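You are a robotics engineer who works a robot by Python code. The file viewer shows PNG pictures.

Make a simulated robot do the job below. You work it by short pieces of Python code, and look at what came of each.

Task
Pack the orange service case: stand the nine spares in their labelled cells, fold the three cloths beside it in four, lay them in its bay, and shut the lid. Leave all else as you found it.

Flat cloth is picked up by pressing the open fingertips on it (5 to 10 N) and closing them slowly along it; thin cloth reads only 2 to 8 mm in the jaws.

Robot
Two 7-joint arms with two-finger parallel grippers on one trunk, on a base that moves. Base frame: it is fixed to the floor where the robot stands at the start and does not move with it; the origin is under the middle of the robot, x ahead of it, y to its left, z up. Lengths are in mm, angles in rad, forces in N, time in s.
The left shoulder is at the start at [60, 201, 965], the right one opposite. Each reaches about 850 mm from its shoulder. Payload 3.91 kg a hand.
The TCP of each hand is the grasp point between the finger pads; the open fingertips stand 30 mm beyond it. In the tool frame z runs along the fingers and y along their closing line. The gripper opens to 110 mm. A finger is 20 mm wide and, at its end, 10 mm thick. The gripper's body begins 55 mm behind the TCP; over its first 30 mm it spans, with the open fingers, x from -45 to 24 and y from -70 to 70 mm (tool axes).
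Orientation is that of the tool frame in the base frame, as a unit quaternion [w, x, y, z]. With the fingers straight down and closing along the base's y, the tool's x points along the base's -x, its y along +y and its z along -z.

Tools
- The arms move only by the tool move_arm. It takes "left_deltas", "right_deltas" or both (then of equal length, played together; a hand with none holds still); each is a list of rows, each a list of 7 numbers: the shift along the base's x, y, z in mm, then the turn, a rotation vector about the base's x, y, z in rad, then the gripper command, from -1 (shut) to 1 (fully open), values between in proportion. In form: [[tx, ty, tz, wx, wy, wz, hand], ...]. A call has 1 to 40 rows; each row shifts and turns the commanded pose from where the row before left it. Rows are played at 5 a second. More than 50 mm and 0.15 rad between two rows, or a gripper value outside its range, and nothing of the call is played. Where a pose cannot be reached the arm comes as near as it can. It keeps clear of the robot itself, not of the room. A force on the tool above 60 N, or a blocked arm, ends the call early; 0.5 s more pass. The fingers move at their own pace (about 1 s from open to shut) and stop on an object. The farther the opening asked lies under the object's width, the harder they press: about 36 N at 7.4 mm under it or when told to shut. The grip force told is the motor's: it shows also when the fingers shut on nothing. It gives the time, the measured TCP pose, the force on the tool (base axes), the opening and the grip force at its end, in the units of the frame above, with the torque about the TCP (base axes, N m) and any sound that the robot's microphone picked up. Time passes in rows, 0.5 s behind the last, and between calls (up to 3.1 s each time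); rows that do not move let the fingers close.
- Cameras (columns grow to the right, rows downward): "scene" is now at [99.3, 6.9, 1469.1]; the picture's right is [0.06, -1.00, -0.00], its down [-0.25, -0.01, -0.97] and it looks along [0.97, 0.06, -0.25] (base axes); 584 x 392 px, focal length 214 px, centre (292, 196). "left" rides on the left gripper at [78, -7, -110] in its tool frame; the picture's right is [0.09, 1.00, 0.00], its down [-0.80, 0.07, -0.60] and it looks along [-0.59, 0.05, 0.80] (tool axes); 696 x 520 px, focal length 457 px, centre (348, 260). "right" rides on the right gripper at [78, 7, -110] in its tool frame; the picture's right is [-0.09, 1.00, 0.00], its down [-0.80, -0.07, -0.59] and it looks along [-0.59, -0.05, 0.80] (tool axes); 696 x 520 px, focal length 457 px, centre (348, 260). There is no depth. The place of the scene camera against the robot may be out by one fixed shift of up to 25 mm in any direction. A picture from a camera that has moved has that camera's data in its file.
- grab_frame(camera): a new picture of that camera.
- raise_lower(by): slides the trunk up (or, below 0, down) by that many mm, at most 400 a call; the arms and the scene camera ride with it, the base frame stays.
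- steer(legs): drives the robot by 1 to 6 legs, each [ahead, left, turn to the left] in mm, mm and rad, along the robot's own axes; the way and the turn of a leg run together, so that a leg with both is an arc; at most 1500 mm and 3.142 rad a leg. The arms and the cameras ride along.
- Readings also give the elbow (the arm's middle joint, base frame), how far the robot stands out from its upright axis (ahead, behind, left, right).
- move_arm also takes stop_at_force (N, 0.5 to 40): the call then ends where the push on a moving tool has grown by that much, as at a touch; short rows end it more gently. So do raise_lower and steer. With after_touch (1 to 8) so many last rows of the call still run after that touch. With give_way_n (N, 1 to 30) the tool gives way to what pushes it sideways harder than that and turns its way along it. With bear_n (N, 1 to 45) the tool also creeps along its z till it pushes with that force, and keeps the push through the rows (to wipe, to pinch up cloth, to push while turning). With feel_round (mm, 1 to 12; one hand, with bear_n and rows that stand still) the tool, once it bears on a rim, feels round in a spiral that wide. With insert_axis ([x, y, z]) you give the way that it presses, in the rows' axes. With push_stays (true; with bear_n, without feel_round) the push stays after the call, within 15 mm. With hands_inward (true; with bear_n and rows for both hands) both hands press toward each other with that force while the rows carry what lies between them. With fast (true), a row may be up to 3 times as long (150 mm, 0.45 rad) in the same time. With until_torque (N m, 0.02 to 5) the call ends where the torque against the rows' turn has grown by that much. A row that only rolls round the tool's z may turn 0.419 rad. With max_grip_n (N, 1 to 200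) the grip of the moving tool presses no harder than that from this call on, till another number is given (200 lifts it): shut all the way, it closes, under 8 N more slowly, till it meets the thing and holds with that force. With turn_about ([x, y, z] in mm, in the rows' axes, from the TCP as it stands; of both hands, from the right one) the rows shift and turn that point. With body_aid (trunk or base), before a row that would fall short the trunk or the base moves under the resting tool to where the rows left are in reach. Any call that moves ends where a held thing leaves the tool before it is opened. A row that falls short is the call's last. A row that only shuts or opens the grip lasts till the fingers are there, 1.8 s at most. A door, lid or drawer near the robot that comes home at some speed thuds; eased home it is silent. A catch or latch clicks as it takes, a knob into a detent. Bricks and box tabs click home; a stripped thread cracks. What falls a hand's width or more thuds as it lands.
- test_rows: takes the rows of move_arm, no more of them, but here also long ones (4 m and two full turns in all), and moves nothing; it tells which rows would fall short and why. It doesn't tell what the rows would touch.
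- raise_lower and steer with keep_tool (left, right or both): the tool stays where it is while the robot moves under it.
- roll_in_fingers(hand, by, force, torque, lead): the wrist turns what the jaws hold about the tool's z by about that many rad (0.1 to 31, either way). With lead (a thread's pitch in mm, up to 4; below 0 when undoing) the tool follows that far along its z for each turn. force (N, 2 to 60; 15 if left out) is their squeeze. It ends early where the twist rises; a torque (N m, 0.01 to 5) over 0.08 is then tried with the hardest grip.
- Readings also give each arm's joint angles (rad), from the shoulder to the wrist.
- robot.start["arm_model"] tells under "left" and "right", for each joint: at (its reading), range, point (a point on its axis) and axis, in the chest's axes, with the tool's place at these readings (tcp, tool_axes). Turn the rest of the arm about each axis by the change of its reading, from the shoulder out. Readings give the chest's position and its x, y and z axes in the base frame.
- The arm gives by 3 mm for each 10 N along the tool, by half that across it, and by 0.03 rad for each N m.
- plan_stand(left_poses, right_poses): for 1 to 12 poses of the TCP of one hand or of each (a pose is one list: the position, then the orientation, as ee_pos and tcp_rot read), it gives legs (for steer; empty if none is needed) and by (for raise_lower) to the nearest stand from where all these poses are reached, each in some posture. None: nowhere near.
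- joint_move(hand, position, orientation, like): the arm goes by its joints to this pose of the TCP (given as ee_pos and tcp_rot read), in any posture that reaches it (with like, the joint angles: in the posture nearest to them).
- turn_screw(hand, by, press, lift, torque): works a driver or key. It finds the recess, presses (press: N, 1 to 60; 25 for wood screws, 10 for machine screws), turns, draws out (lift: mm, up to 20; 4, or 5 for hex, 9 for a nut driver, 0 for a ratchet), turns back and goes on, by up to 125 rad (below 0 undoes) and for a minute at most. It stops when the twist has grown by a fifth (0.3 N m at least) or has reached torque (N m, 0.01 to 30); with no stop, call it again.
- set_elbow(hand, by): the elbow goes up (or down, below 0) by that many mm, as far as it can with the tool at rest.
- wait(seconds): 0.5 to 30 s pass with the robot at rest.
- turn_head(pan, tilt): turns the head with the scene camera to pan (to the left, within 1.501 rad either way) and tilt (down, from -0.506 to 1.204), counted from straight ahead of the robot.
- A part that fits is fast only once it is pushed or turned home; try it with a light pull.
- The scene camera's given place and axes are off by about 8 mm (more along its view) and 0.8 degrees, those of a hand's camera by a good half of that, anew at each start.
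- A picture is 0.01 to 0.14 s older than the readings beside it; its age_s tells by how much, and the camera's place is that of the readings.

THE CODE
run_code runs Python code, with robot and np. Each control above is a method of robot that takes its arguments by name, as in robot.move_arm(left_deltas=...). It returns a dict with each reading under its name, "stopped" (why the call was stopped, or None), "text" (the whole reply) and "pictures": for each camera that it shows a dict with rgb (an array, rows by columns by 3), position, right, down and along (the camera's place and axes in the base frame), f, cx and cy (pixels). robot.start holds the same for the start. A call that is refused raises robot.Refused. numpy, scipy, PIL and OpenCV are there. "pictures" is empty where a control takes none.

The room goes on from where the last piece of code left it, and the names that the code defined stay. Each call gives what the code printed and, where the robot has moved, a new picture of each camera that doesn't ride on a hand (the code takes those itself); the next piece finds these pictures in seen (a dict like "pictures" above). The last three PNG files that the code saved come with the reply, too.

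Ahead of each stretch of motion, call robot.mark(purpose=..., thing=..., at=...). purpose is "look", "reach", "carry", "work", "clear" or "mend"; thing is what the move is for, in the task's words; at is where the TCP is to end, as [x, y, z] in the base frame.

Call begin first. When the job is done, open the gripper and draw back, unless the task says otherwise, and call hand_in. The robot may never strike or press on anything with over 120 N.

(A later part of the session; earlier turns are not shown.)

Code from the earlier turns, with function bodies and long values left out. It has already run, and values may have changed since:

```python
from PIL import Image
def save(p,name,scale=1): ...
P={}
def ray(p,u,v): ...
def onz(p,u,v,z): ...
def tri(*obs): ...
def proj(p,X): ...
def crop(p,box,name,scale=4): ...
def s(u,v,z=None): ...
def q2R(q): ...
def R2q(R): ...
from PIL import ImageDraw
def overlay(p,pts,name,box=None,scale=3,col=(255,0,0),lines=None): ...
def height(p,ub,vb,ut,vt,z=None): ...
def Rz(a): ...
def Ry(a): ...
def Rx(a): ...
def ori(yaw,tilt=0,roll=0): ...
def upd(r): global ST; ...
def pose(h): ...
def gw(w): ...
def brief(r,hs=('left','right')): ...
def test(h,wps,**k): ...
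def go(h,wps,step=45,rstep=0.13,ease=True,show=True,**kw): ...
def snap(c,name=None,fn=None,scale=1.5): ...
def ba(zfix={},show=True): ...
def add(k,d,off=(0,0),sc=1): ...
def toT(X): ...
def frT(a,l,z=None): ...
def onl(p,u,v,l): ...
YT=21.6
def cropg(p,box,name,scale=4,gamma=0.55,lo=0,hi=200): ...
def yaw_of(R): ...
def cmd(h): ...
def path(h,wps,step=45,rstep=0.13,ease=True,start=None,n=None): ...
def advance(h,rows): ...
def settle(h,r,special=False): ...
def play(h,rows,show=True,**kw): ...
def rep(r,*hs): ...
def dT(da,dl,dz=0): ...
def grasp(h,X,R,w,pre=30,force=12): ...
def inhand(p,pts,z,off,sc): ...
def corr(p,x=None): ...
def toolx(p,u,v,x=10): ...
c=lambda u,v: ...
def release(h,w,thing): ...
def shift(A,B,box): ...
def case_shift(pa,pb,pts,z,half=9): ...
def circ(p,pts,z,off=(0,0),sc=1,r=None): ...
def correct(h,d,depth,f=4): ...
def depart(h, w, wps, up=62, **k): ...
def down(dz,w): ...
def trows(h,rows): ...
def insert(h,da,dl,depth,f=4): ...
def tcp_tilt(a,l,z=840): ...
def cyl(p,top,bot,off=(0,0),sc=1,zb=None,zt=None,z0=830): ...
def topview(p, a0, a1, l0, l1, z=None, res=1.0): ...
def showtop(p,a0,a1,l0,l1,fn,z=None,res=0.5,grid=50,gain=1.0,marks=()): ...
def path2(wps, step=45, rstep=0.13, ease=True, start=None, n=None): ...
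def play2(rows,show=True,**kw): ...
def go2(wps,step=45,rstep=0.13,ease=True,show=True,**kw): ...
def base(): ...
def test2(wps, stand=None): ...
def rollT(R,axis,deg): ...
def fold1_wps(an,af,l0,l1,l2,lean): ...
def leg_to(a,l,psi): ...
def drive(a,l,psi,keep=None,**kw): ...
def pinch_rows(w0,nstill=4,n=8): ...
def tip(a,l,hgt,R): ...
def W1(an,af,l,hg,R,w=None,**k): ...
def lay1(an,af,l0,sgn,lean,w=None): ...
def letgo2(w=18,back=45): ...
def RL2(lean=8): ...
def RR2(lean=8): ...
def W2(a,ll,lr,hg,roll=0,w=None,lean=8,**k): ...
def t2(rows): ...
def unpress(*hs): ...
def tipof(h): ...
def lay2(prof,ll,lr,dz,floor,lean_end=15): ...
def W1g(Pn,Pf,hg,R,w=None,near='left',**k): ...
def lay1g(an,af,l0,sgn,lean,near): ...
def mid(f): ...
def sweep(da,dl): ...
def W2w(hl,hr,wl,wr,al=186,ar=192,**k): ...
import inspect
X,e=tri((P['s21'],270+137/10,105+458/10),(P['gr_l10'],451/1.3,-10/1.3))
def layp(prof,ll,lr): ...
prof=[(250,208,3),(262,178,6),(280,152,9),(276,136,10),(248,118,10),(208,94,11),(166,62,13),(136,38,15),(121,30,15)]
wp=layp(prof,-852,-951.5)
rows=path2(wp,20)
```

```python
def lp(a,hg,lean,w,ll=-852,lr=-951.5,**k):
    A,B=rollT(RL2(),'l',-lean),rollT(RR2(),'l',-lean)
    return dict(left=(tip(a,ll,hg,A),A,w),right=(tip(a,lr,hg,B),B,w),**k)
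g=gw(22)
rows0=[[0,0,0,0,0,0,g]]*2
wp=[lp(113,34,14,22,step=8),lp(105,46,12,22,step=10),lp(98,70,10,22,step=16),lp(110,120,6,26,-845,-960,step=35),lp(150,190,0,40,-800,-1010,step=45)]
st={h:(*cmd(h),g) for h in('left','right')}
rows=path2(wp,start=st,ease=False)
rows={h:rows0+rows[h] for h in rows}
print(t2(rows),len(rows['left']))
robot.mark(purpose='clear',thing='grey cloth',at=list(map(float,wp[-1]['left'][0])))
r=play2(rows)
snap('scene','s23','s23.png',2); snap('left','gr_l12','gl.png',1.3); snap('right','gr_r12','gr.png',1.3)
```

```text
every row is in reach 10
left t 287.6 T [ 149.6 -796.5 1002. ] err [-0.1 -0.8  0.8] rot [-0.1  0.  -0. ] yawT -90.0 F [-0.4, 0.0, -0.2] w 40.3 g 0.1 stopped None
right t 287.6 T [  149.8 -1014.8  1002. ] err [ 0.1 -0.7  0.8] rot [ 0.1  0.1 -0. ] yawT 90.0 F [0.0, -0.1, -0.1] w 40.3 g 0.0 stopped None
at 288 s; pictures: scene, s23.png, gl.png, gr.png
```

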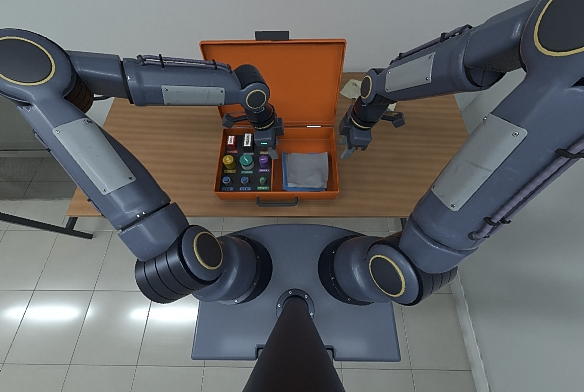

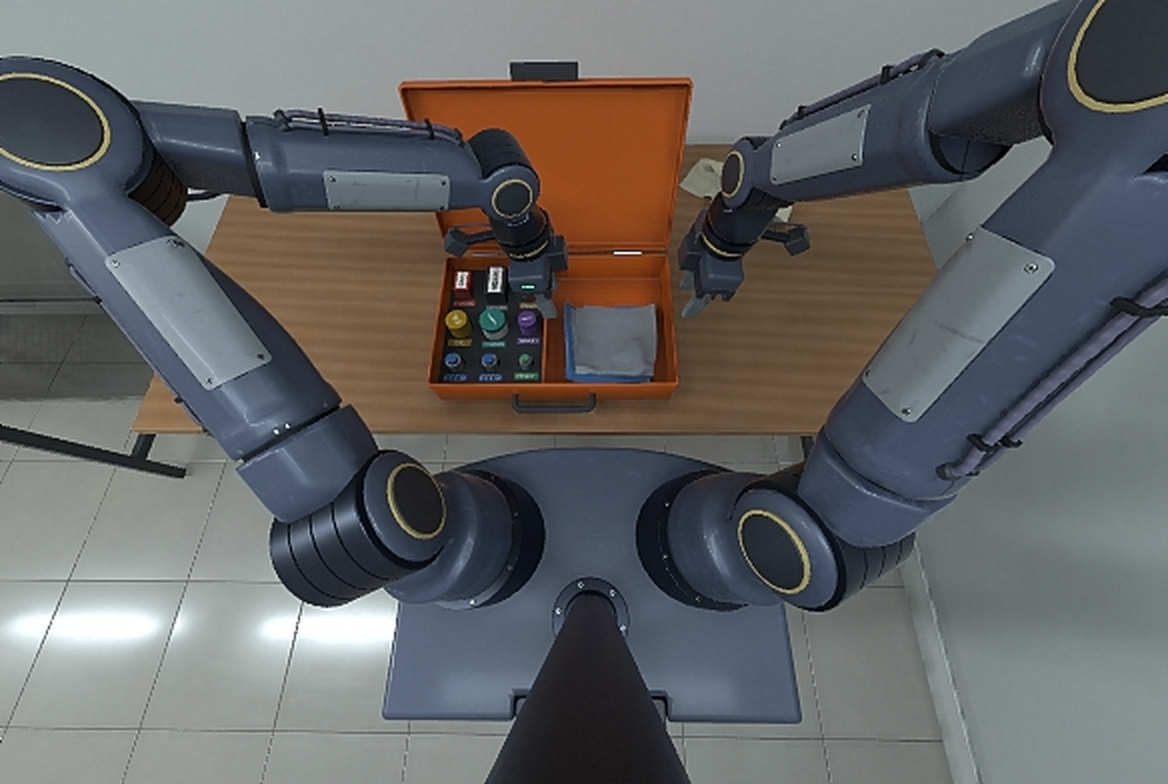

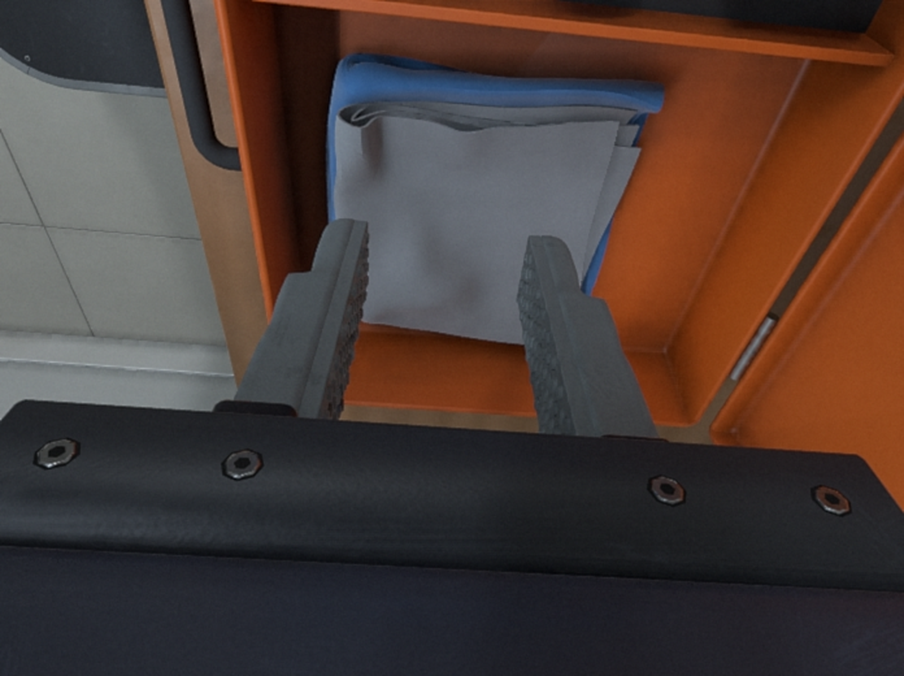

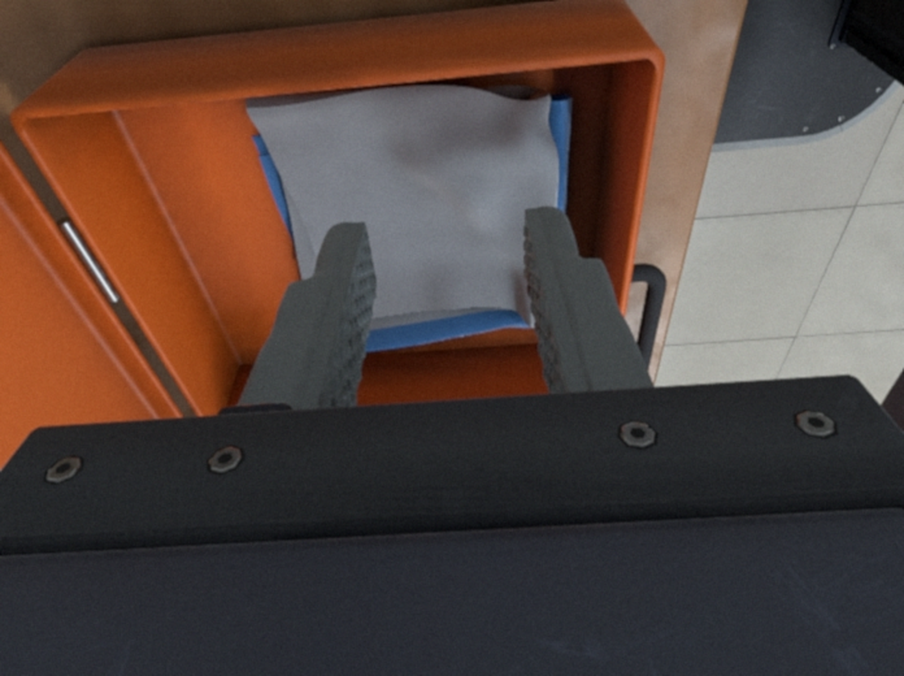

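```python
print([k for k in P])
def where(p,a=580,l=-1215,z=795):
    return np.round(proj(p,frT(a,l,z)),0)
for k,p in P.items():
    try:
        u,v=where(p)[:2]; H,W=p['rgb'].shape[:2]
        d=frT(580,-1215,795)-np.array(p['position'])
        if 0<u<W and 0<v<H and d@np.array(p['along'])>0: print(k,p['cam'] if 'cam' in p else '',u,v,round(np.linalg.norm(d)),toT(np.array(p['position'])))
    except Exception as e: print(k,e)
```

```text
['left0', 'right0', 'scene0', 's1', 's2', 's3', 'r1', 'gears_h', 'gears_g', 'gears_l', 's4', 'l4', 'r4', 'c1', 'c2', 'c3', 'pads_h', 'pads_g', 'c4', 'c5', 'fuses_h', 'fuses_g', 'c6', 'c7', 'c8', 'swabs_g', 's5', 'r5', 'c9', 'c10', 'oil_g', 'c11', 'c12', 'c13', 'pow_h', 'pow_g', 'c14', 'c15', 'br_h', 'br_g', 'c16', 'c17', 'f2_h', 'f2_g', 'c18', 'c19', 'f1_h', 'f1_g', 'c20', 'c21', 'c22', 's6', 'bl_l', 'bl_r', 'bl_l2', 'bl_r2', 'bl_l3', 'bl_r3', 'bl_l4', 'bl_r4', 'bl_l5', 'bl_r5', 'bl_l6', 'bl_r6', 's7', 'bl_l7', 'bl_r7', 'bl_l8', 'bl_r8', 's8', 'bl_l9', 'bl_r9', 's9', 'bl_r10', 'bl_l10', 'bl_r11', 'bl_r12', 'bl_l12', 's10', 'bl_r13', 'bl_l13', 's11', 'bl_r14', 'bl_l14', 'bl_r15', 'bl_l15', 's12', 's13', 'bl_r16', 'bl_l16', 'bl_r17', 'bl_l17', 's14', 'bl_r18', 'bl_l18', 's15', 'gr_l1', 'gr_r1', 'gr_l2', 'gr_r2', 'gr_l3', 'gr_r3', 'gr_l4', 'gr_r4', 's16', 'gr_l5', 'gr_l6', 'gr_r6', 'gr_l7', 'gr_r7', 's17', 'gr_l8', 'gr_r9', 'gr_l9', 's18', 's20', 's21', 'gr_l10', 'gr_r10', 's22', 'gr_l11', 'gr_r11', 's23', 'gr_l12', 'gr_r12']
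left0 left 37.0 459.0 1247 [-108.6 -321.8 1327. ]
right0 right 272.0 497.0 1124 [-238.1 -618.8 1282.5]
scene0 scene 391.0 259.0 1439 [-310.6 -307.3 1469.1]
s1 scene 377.0 136.0 1425 [-330.9 -307.2 1408.6]
s3 scene 387.0 33.0 1519 [-367.9 -292.6 1542.8]
r1 right 281.0 426.0 1210 [-237.9 -619.  1457.4]
s4 scene 394.0 78.0 1261 [ -71.8 -435.7 1542.7]
r4 right 265.0 331.0 958 [  57.9 -761.9 1458. ]
s5 scene 394.0 78.0 1261 [ -71.8 -436.1 1542.5]
r5 right 265.0 331.0 958 [  57.4 -762.1 1458. ]
br_h left 314.0 356.0 824 [ 589.6 -407.9  958.3]
br_g left 312.0 390.0 783 [ 589.5 -439.2  897.2]
c16 left 657.0 365.0 779 [ 110.5 -610.2  937.2]
c17 left 664.0 390.0 771 [ 110.8 -613.   903.7]
f2_h left 351.0 386.0 717 [ 525.9 -507.   896.5]
f2_g left 351.0 387.0 717 [ 526.1 -507.4  897.2]
c18 left 631.0 374.0 827 [ 111.4 -548.1  935.8]
c19 left 635.0 396.0 823 [ 111.3 -547.1  903.8]
s6 scene 394.0 78.0 1261 [ -72.3 -436.2 1542.1]
bl_r right 87.0 305.0 1028 [  24.6 -658.8 1457.9]
s7 scene 470.0 94.0 1363 [-217.  -401.4 1542.9]
s8 scene 470.0 94.0 1361 [-217.1 -402.9 1541.7]
s9 scene 470.0 94.0 1361 [-216.3 -402.9 1541.6]
s10 scene 470.0 94.0 1361 [-216.6 -402.8 1541.6]
s11 scene 470.0 94.0 1361 [-216.6 -402.8 1541.7]
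bl_l15 left 486.0 495.0 1123 [ 208.1 -216.2 1147.9]
s12 scene 470.0 94.0 1361 [-216.5 -402.9 1541.5]
s13 scene 353.0 92.0 1133 [-220.8 -922.7 1541.5]
bl_l16 left 614.0 347.0 696 [ 207.3 -744.8 1148. ]
s14 scene 353.0 92.0 1134 [-221.2 -922.9 1542.3]
bl_l18 left 673.0 368.0 731 [  56.5 -744.4  990.7]
s15 scene 298.0 93.0 1095 [ -219.5 -1183.9  1542.2]
gr_r1 right 417.0 410.0 395 [  256.6 -1221.6  1022. ]
gr_r4 right 527.0 458.0 385 [  257.4 -1318.7   978.1]
s16 scene 298.0 93.0 1093 [ -218.4 -1185.3  1541.2]
s17 scene 298.0 93.0 1094 [ -218.8 -1184.5  1541.5]
s18 scene 298.0 93.0 1094 [ -218.7 -1184.6  1541.8]
s20 scene 298.0 93.0 1094 [ -218.7 -1184.6  1541.8]
s21 scene 369.0 93.0 1149 [-217.4 -860.4 1541.8]
gr_l10 left 604.0 349.0 682 [ 209.3 -756.3 1137.2]
s22 scene 369.0 93.0 1149 [-217.7 -860.7 1542.5]
s23 scene 369.0 93.0 1149 [-218.1 -860.9 1542.1]
gr_l12 left 649.0 398.0 739 [ 143.7 -703.4 1100.4]
at 288 s; pictures: none, as the robot has not moved
```

```python
def big(keys,box_half,fn,scale,ctr=(580,-1215,795)):
    ims=[]
    for k in keys:
        p=P[k];u,v=proj(p,frT(*ctr))[:2]
        b=(int(u-box_half[0]),int(v-box_half[1]),int(u+box_half[0]),int(v+box_half[1]))
        im=Image.fromarray(p['rgb']).crop(b).resize((int(2*box_half[0]*scale),int(2*box_half[1]*scale)),Image.LANCZOS); ImageDraw.Draw(im).text((3,3),k+str(b),fill=(255,255,0)); ims.append(im)
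    W=sum(i.width for i in ims[:2]);H=ims[0].height*((len(ims)+1)//2)
    o=Image.new('RGB',(W,H))
    for i,im in enumerate(ims): o.paste(im,((i%2)*im.width,(i//2)*im.height))
    o.save(fn)
big(['s15','s17','s13','s6'],(35,26),'b1.png',10)
big(['r4','r5','bl_r','r1'],(70,52),'b2.png',5)
big(['gr_r1','gr_r4','br_h','f2_h'],(170,100),'b3.png',2)
```

```text
at 288 s; pictures: b1.png, b2.png, b3.png
```

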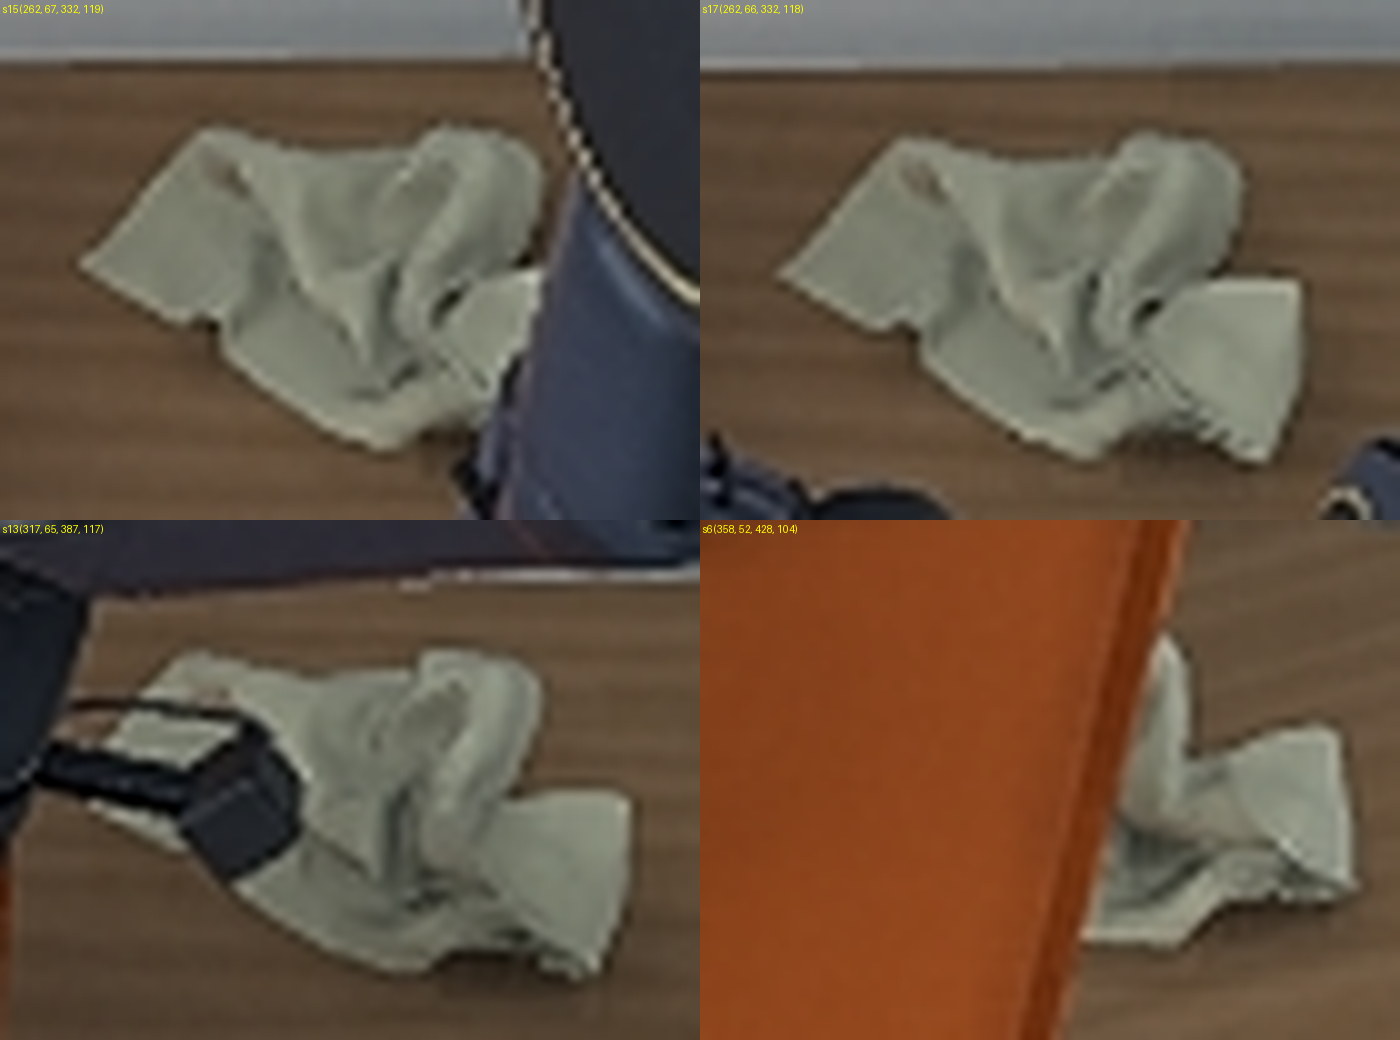

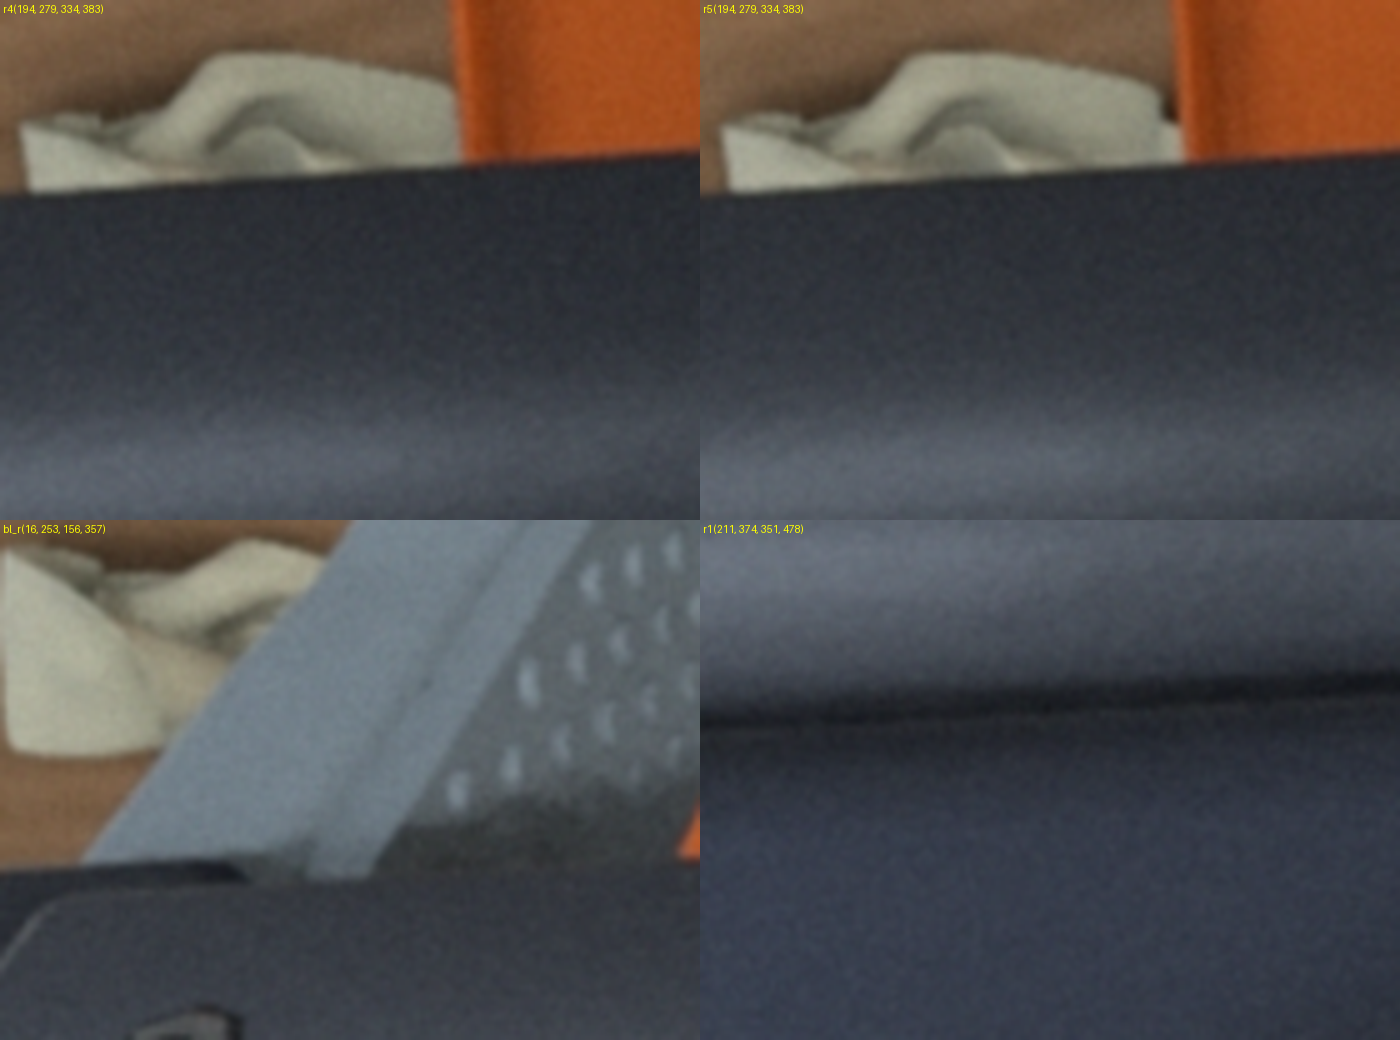

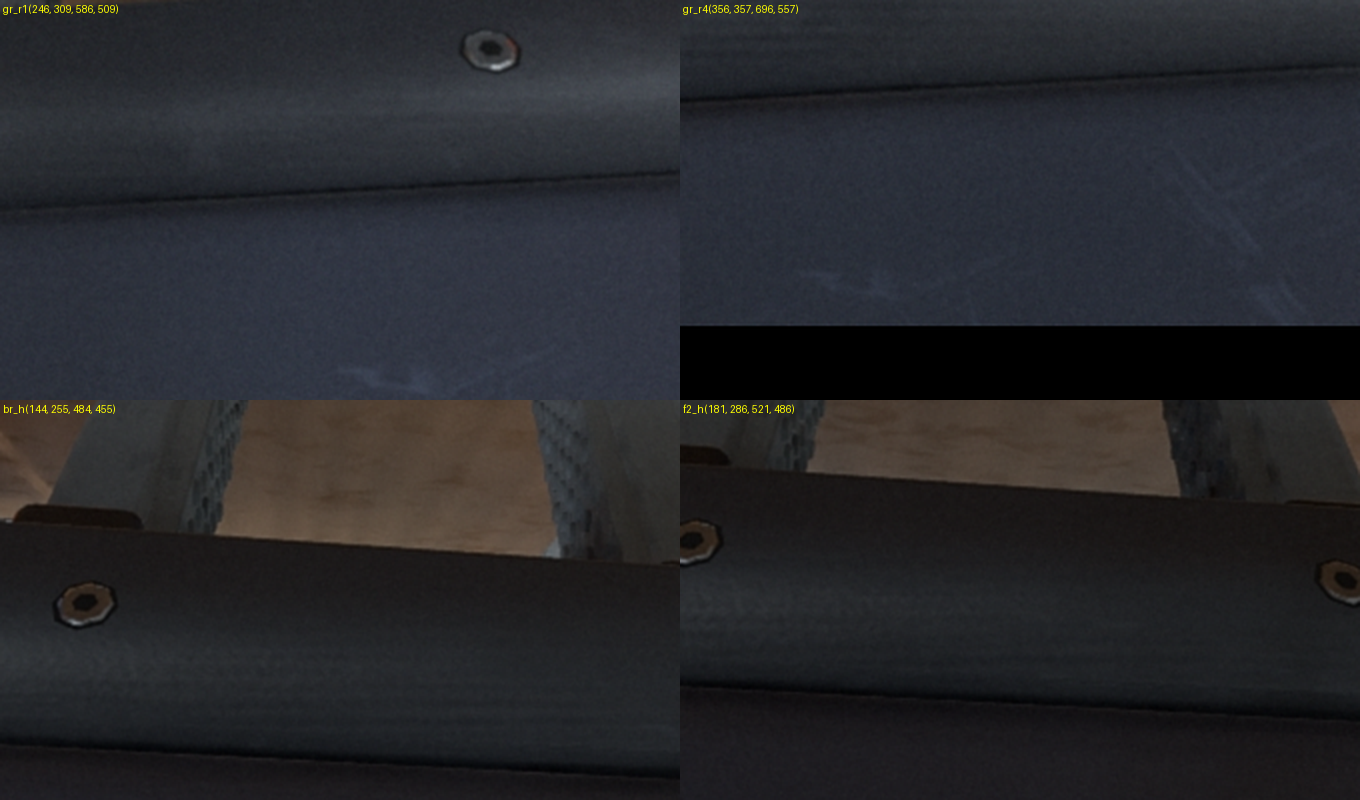

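```python
robot.mark(purpose='reach',thing='beige cloth',at=list(map(float,frT(220,-1350,1002))))
r=drive(-190,-1200,0)
snap('scene','s24','s24.png',2); snap('left','be_l0','gl.png',1.3); snap('right','be_r0','gr.png',1.3)
print({k:r[k] for k in r if 'elbow' in k})
```

```text
leg [  70.101 -338.234   -0.   ] now [ -186.5 -1196.6] 0.06 chest z 1138.3 [460.0, 290.0, 440.0, 310.0]
left t 289.9 T [  219.6 -1130.5  1001.8] err [0. 0. 0.] rot [0. 0. 0.] yawT -89.8 F [-0.1, -0.2, 0.1] w 40.3 g 0.0 stopped None
right t 289.9 T [  220.5 -1348.7  1001.9] err [0. 0. 0.] rot [0. 0. 0.] yawT 90.0 F [0.1, -0.2, 0.2] w 40.3 g 0.0 stopped None
{'left_elbow': [680.0, -332.0, 1322.0], 'right_elbow': [827.0, -929.0, 1438.0]}
at 290 s; pictures: scene, s24.png, gl.png, gr.png
```

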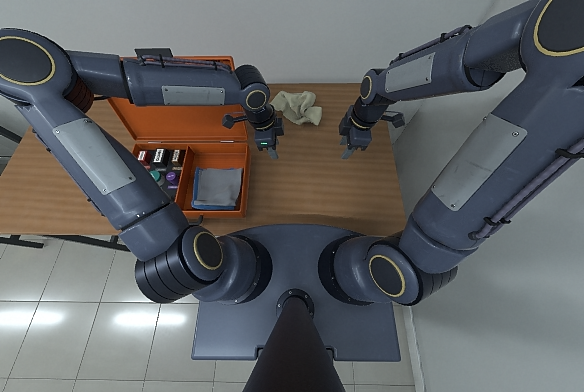

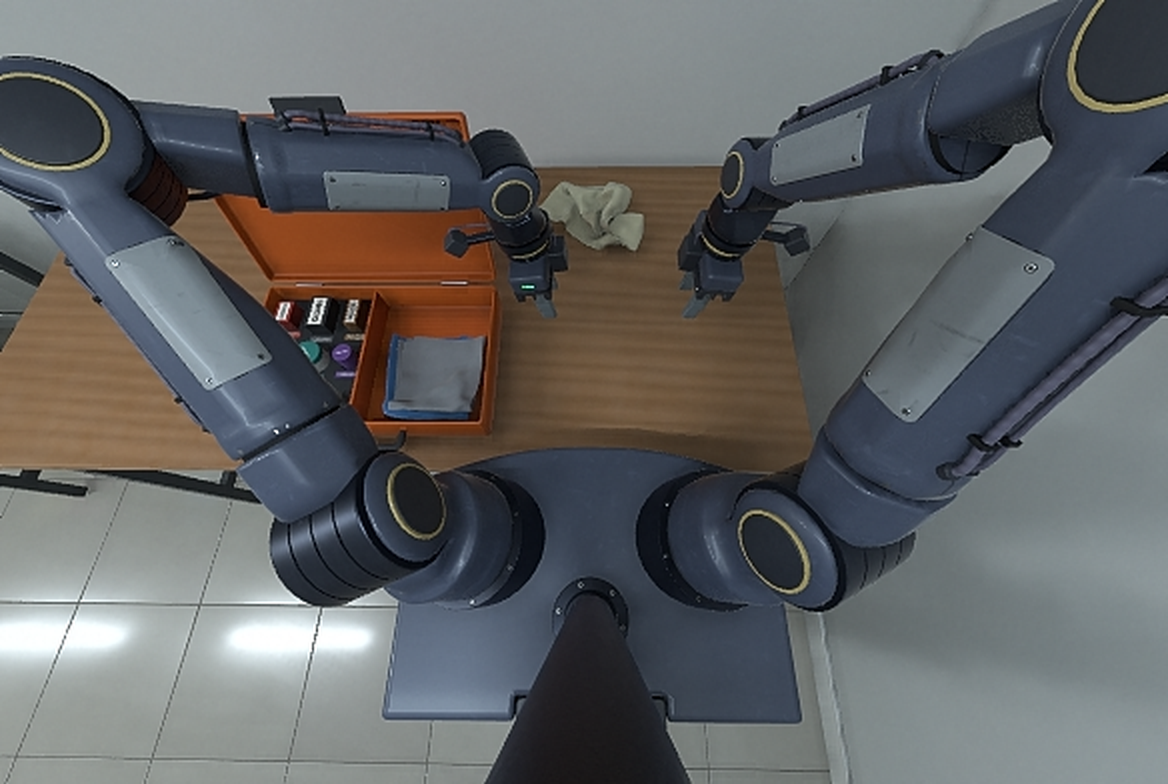

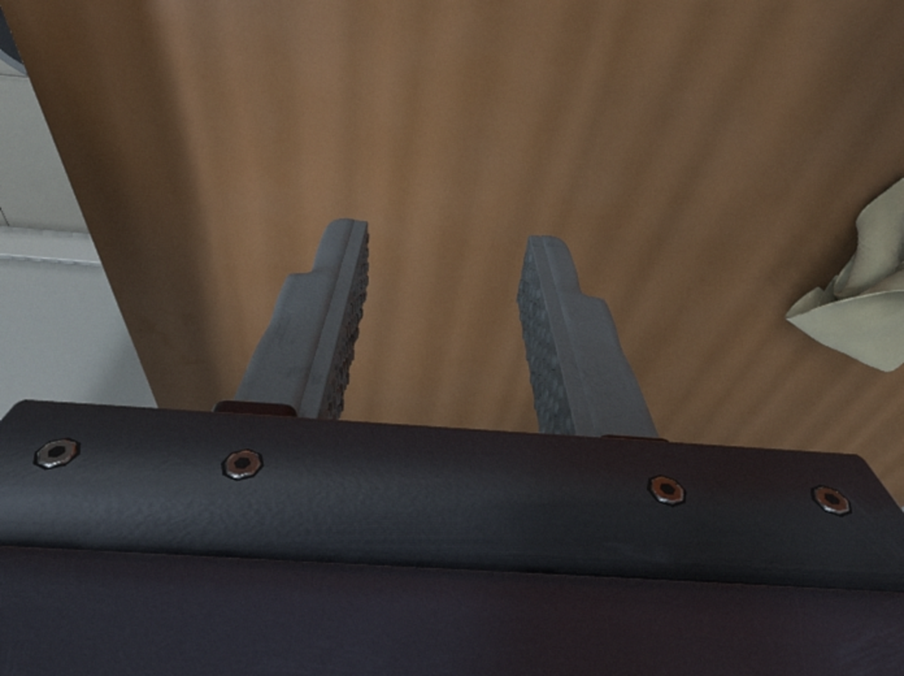

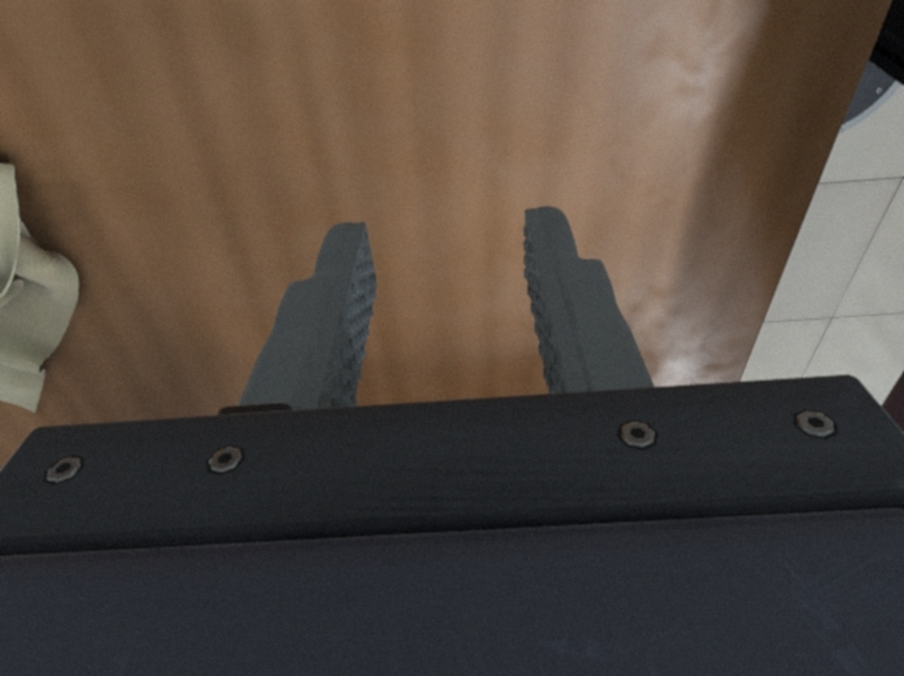

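```python
cropg(P['be_l0'],(586,120,696,300),'c1.png',6,0.8,0,220)
cropg(P['be_r0'],(0,110,110,330),'c2.png',5,0.8,0,220)
cropg(P['s24'],(262,82,332,134),'c3.png',16,1.0,40,200)
X,e=tri((P['s24'],636/2,251/2),(P['be_l0'],786/1.3,318/1.3)); print('B',toT(X),e)
X,e=tri((P['s17'],262+56.8,66+46.2),(P['be_l0'],786/1.3,318/1.3)); print('B',toT(X),e)
print('A',toT(onz(P['s17'],262+7.8,66+27.5,780)),toT(onz(P['be_r0'],36/1.3,411/1.3,780)))
```

```text
B [  480.5 -1308.7   777.8] [1.5, 1.5]
B [  480.4 -1308.7   778.1] [1.7, 1.7]
A [  592.8 -1085.    780. ] [  595.5 -1075.7   780. ]
at 290 s; pictures: c1.png, c2.png, c3.png
```

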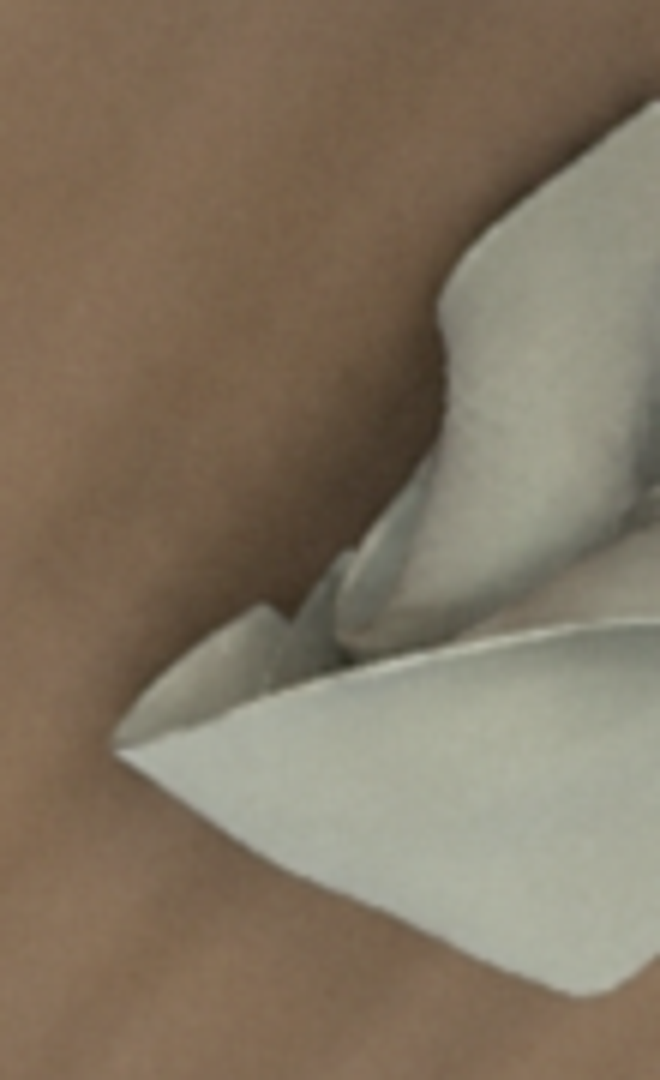

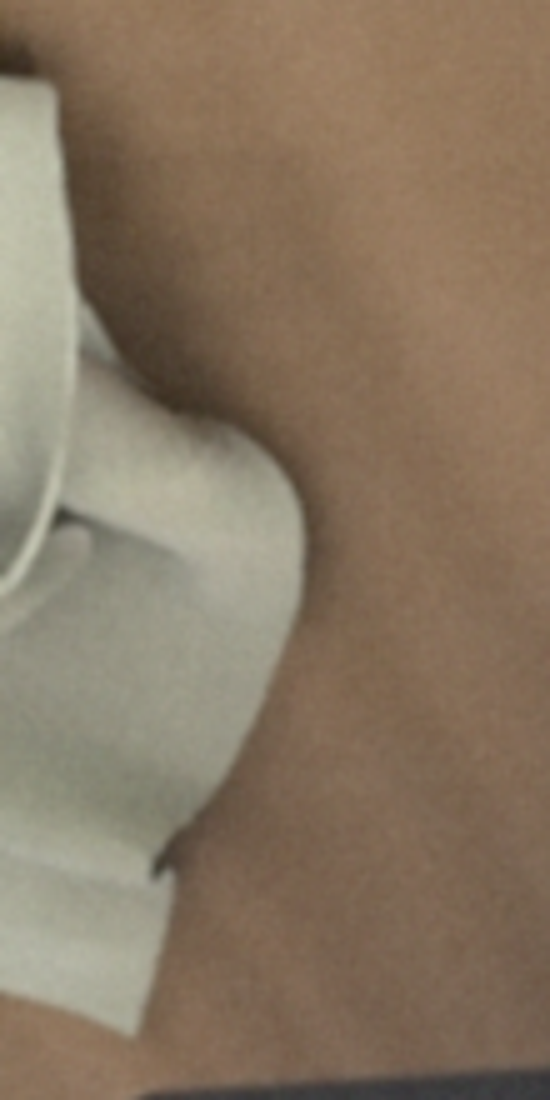

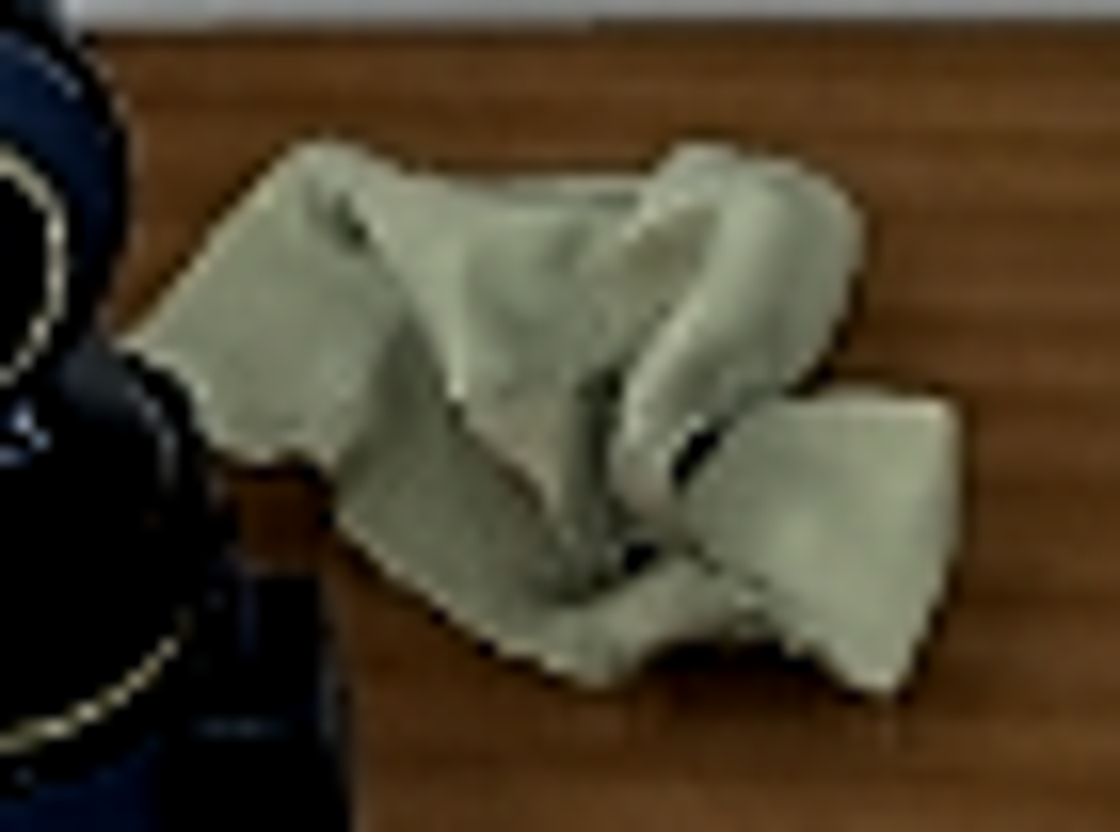

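```python
Rh=ori(YT,15)
wps=[(tip(455,-1285,135,Rh),Rh,80)]
print(test('right',wps))
robot.mark(purpose='reach',thing='beige cloth',at=list(map(float,wps[-1][0])))
r=go('right',wps)
snap('right','be_r1','gr.png',2)
```

```text
every row is in reach
right t 293.1 T [  447.5 -1285.    945.4] err [ 0.2  0.1 -0.1] rot [0.1 0.  0.3] yawT 0.3 F [0.4, -0.4, 0.4] w 78.4 g 0.0 stopped None
at 293 s; pictures: scene, gr.png
```

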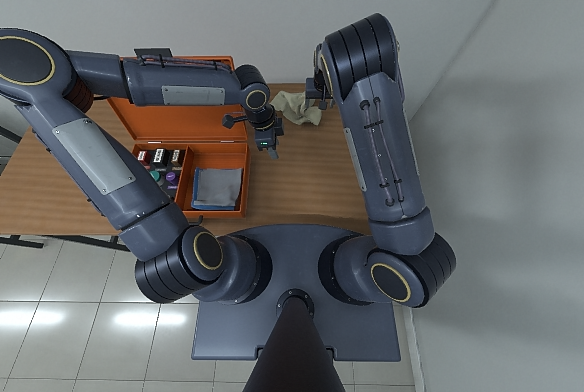

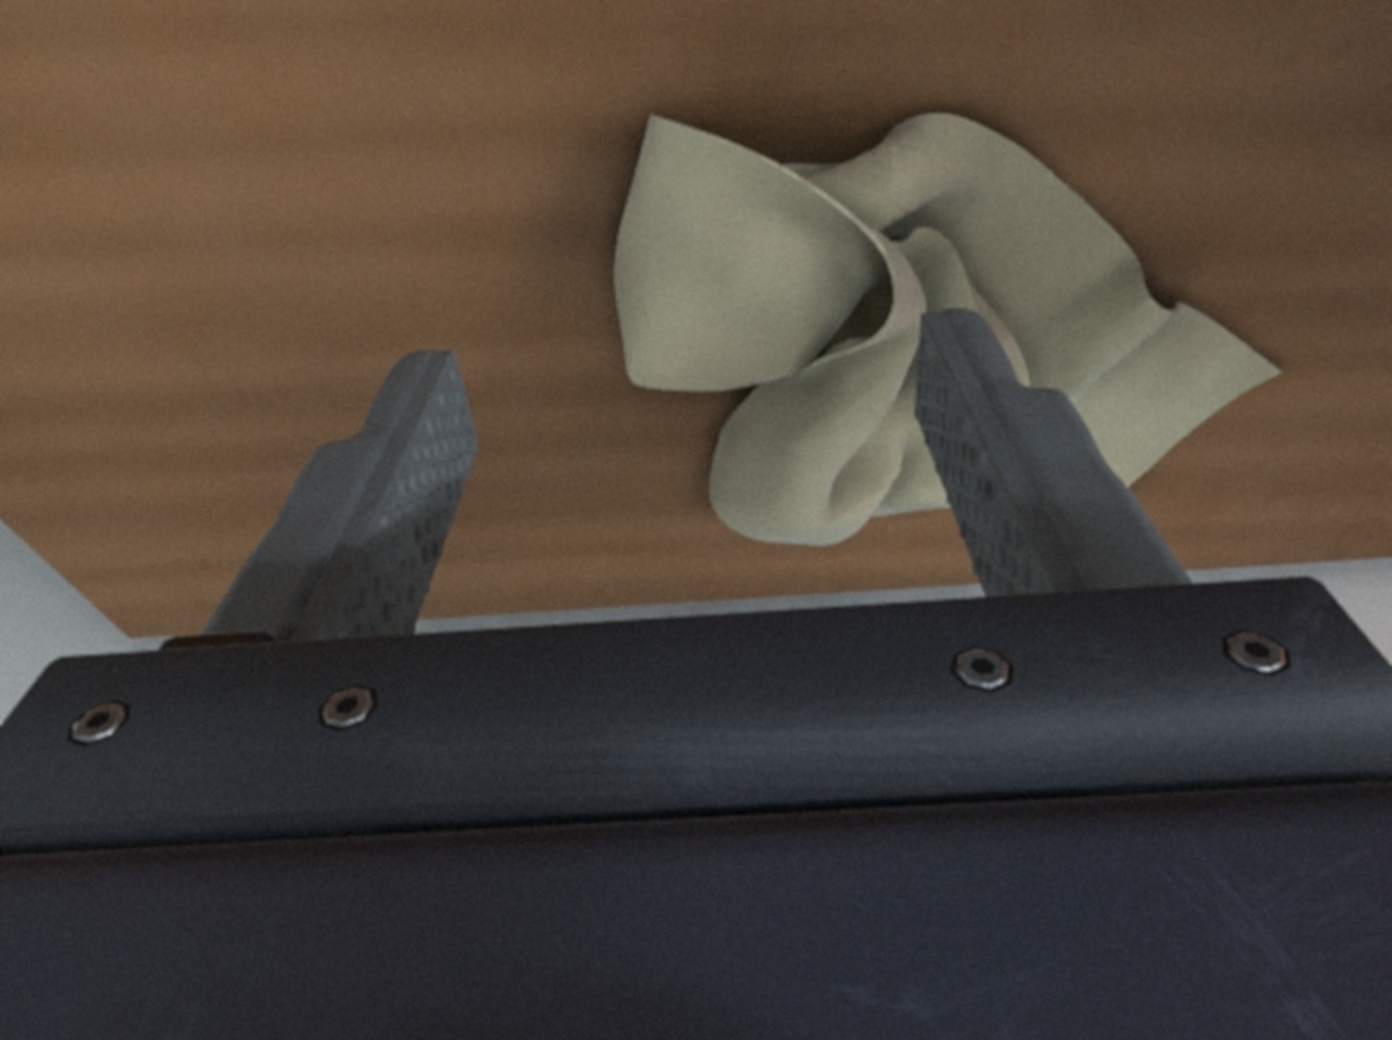

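```python
cropg(P['be_r1'],(290,35,660,290),'c1.png',3.7,0.9,20,200)
r1,r0,l0=P['be_r1'],P['be_r0'],P['be_l0']
tp1=(r1,652/2,115/2); tp0=(r0,56/5,110+80/5); tl=(l0,586+113/6,120+750/6)
for o in [(tp1,tp0),(tp1,tl),(tp0,tl),(tp1,tp0,tl)]:
    X,e=tri(*o); print('tip',toT(X),e)
X,e=tri((r1,632/2,383/2),(l0,586+595/6,120+995/6)); print('far right',toT(X),e)
X,e=tri((r1,632/2,383/2),(P['s24'],262+952/16,82+400/16)); print('far right',toT(X),e)
X,e=tri((r1,1281/2,372/2),(r0,137/5,110+1035/5)); print('A',toT(X),e)
X,e=tri((r1,1178/2,302/2),(r0,175/5,110+872/5)); print('notch',toT(X),e)
X,e=tri((r1,925/2,228/2),(r0,85/5,110+527/5)); print('D?',toT(X),e)
for nm,(u,v) in dict(a=(265,603),b=(350,550),c=(345,640),d=(440,300)).items():
    print(nm,[ (toT(X:=onz(l0,586+u/6,120+v/6,z)).round(0),np.round(proj(r1,X)[:2])*2) for z in (781,800)])
```

```text
tip [  472.7 -1295.4   784.2] [1.2, 1.2]
tip [  465.8 -1294.2   794.5] [0.4, 0.4]
tip [  469.3 -1298.3   789.8] [0.1, 0.1]
tip [  468.9 -1296.8   790. ] [2.4, 1.6, 1.1]
far right [  533.3 -1308.1   825.2] [0.1, 0.1]
far right [  268.9 -1269.2  1110.9] [2.5, 2.5]
A [  604.6 -1064.7   771.7] [1.5, 1.5]
notch [  562.8 -1118.6   774.7] [1.3, 1.3]
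D? [  516.7 -1214.9   785.2] [1.7, 1.7]
a [(array([  484., -1275.,   781.]), array([726., 146.])), (array([  468., -1261.,   800.]), array([778., 122.]))]
b [(array([  491., -1264.,   781.]), array([762., 166.])), (array([  475., -1251.,   800.]), array([816., 142.]))]
c [(array([  500., -1280.,   781.]), array([710., 196.])), (array([  483., -1266.,   800.]), array([760., 174.]))]
d [(array([  480., -1222.,   781.]), array([910., 116.])), (array([  464., -1211.,   800.]), array([972.,  90.]))]
at 293 s; pictures: c1.png
```

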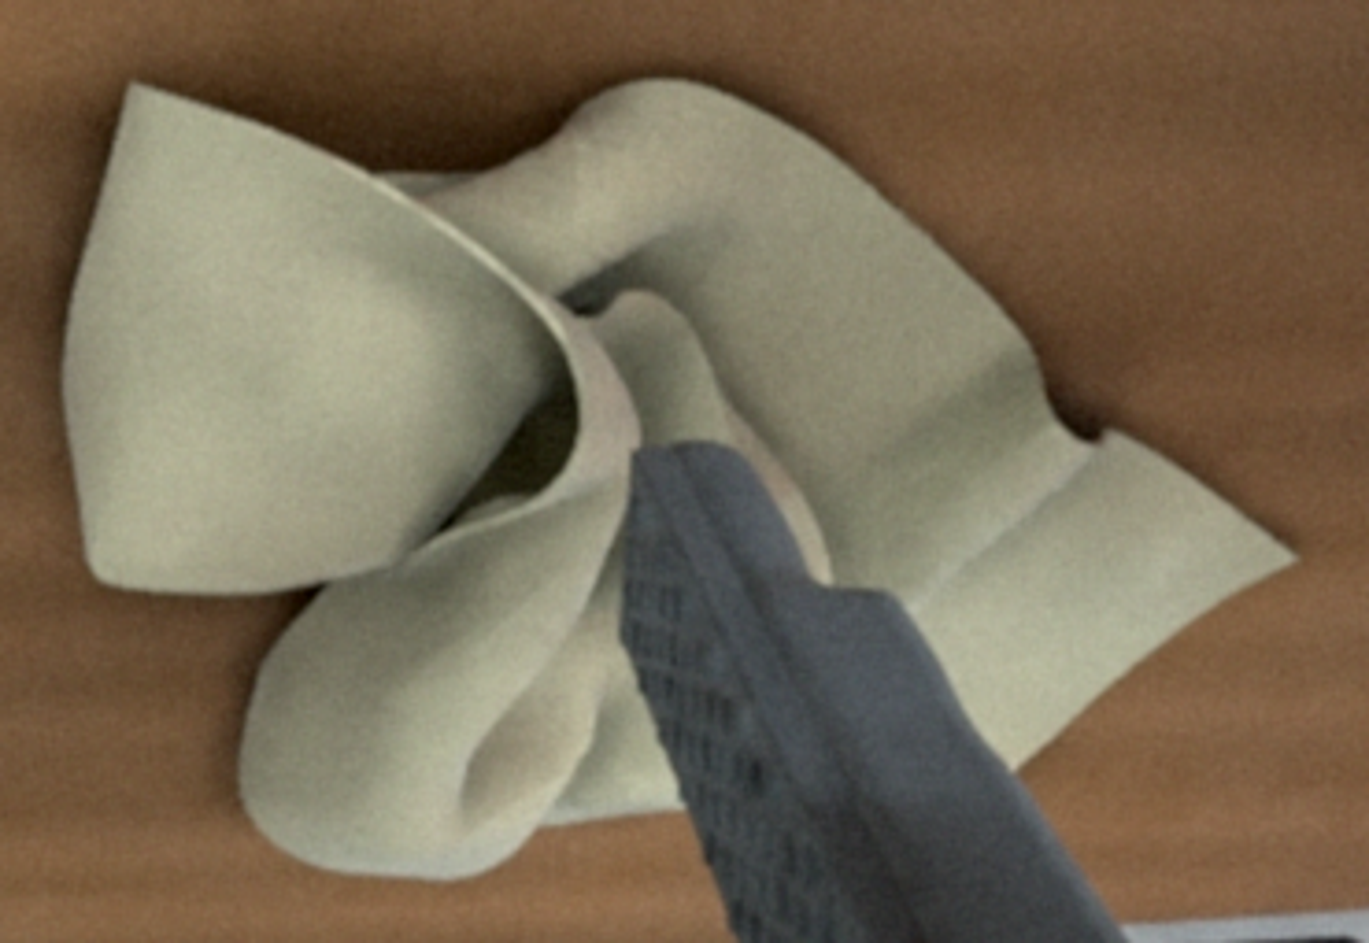

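```python
Rb=ori(YT+30,32)
wps=[(tip(468,-1295,52,Rb),Rb,66)]
print(test('right',wps))
robot.mark(purpose='reach',thing='beige cloth',at=list(map(float,wps[-1][0])))
r=go('right',wps,step=30)
snap('right','be_r2','gr.png',2)
```

```text
every row is in reach
right t 294.8 T [  454.8 -1303.2   859. ] err [ 0.6 -0.1  0.1] rot [ 0.2 -0.   0. ] yawT 30.0 F [0.4, -0.3, 0.3] w 67.4 g 0.0 stopped None
at 295 s; pictures: scene, gr.png
```

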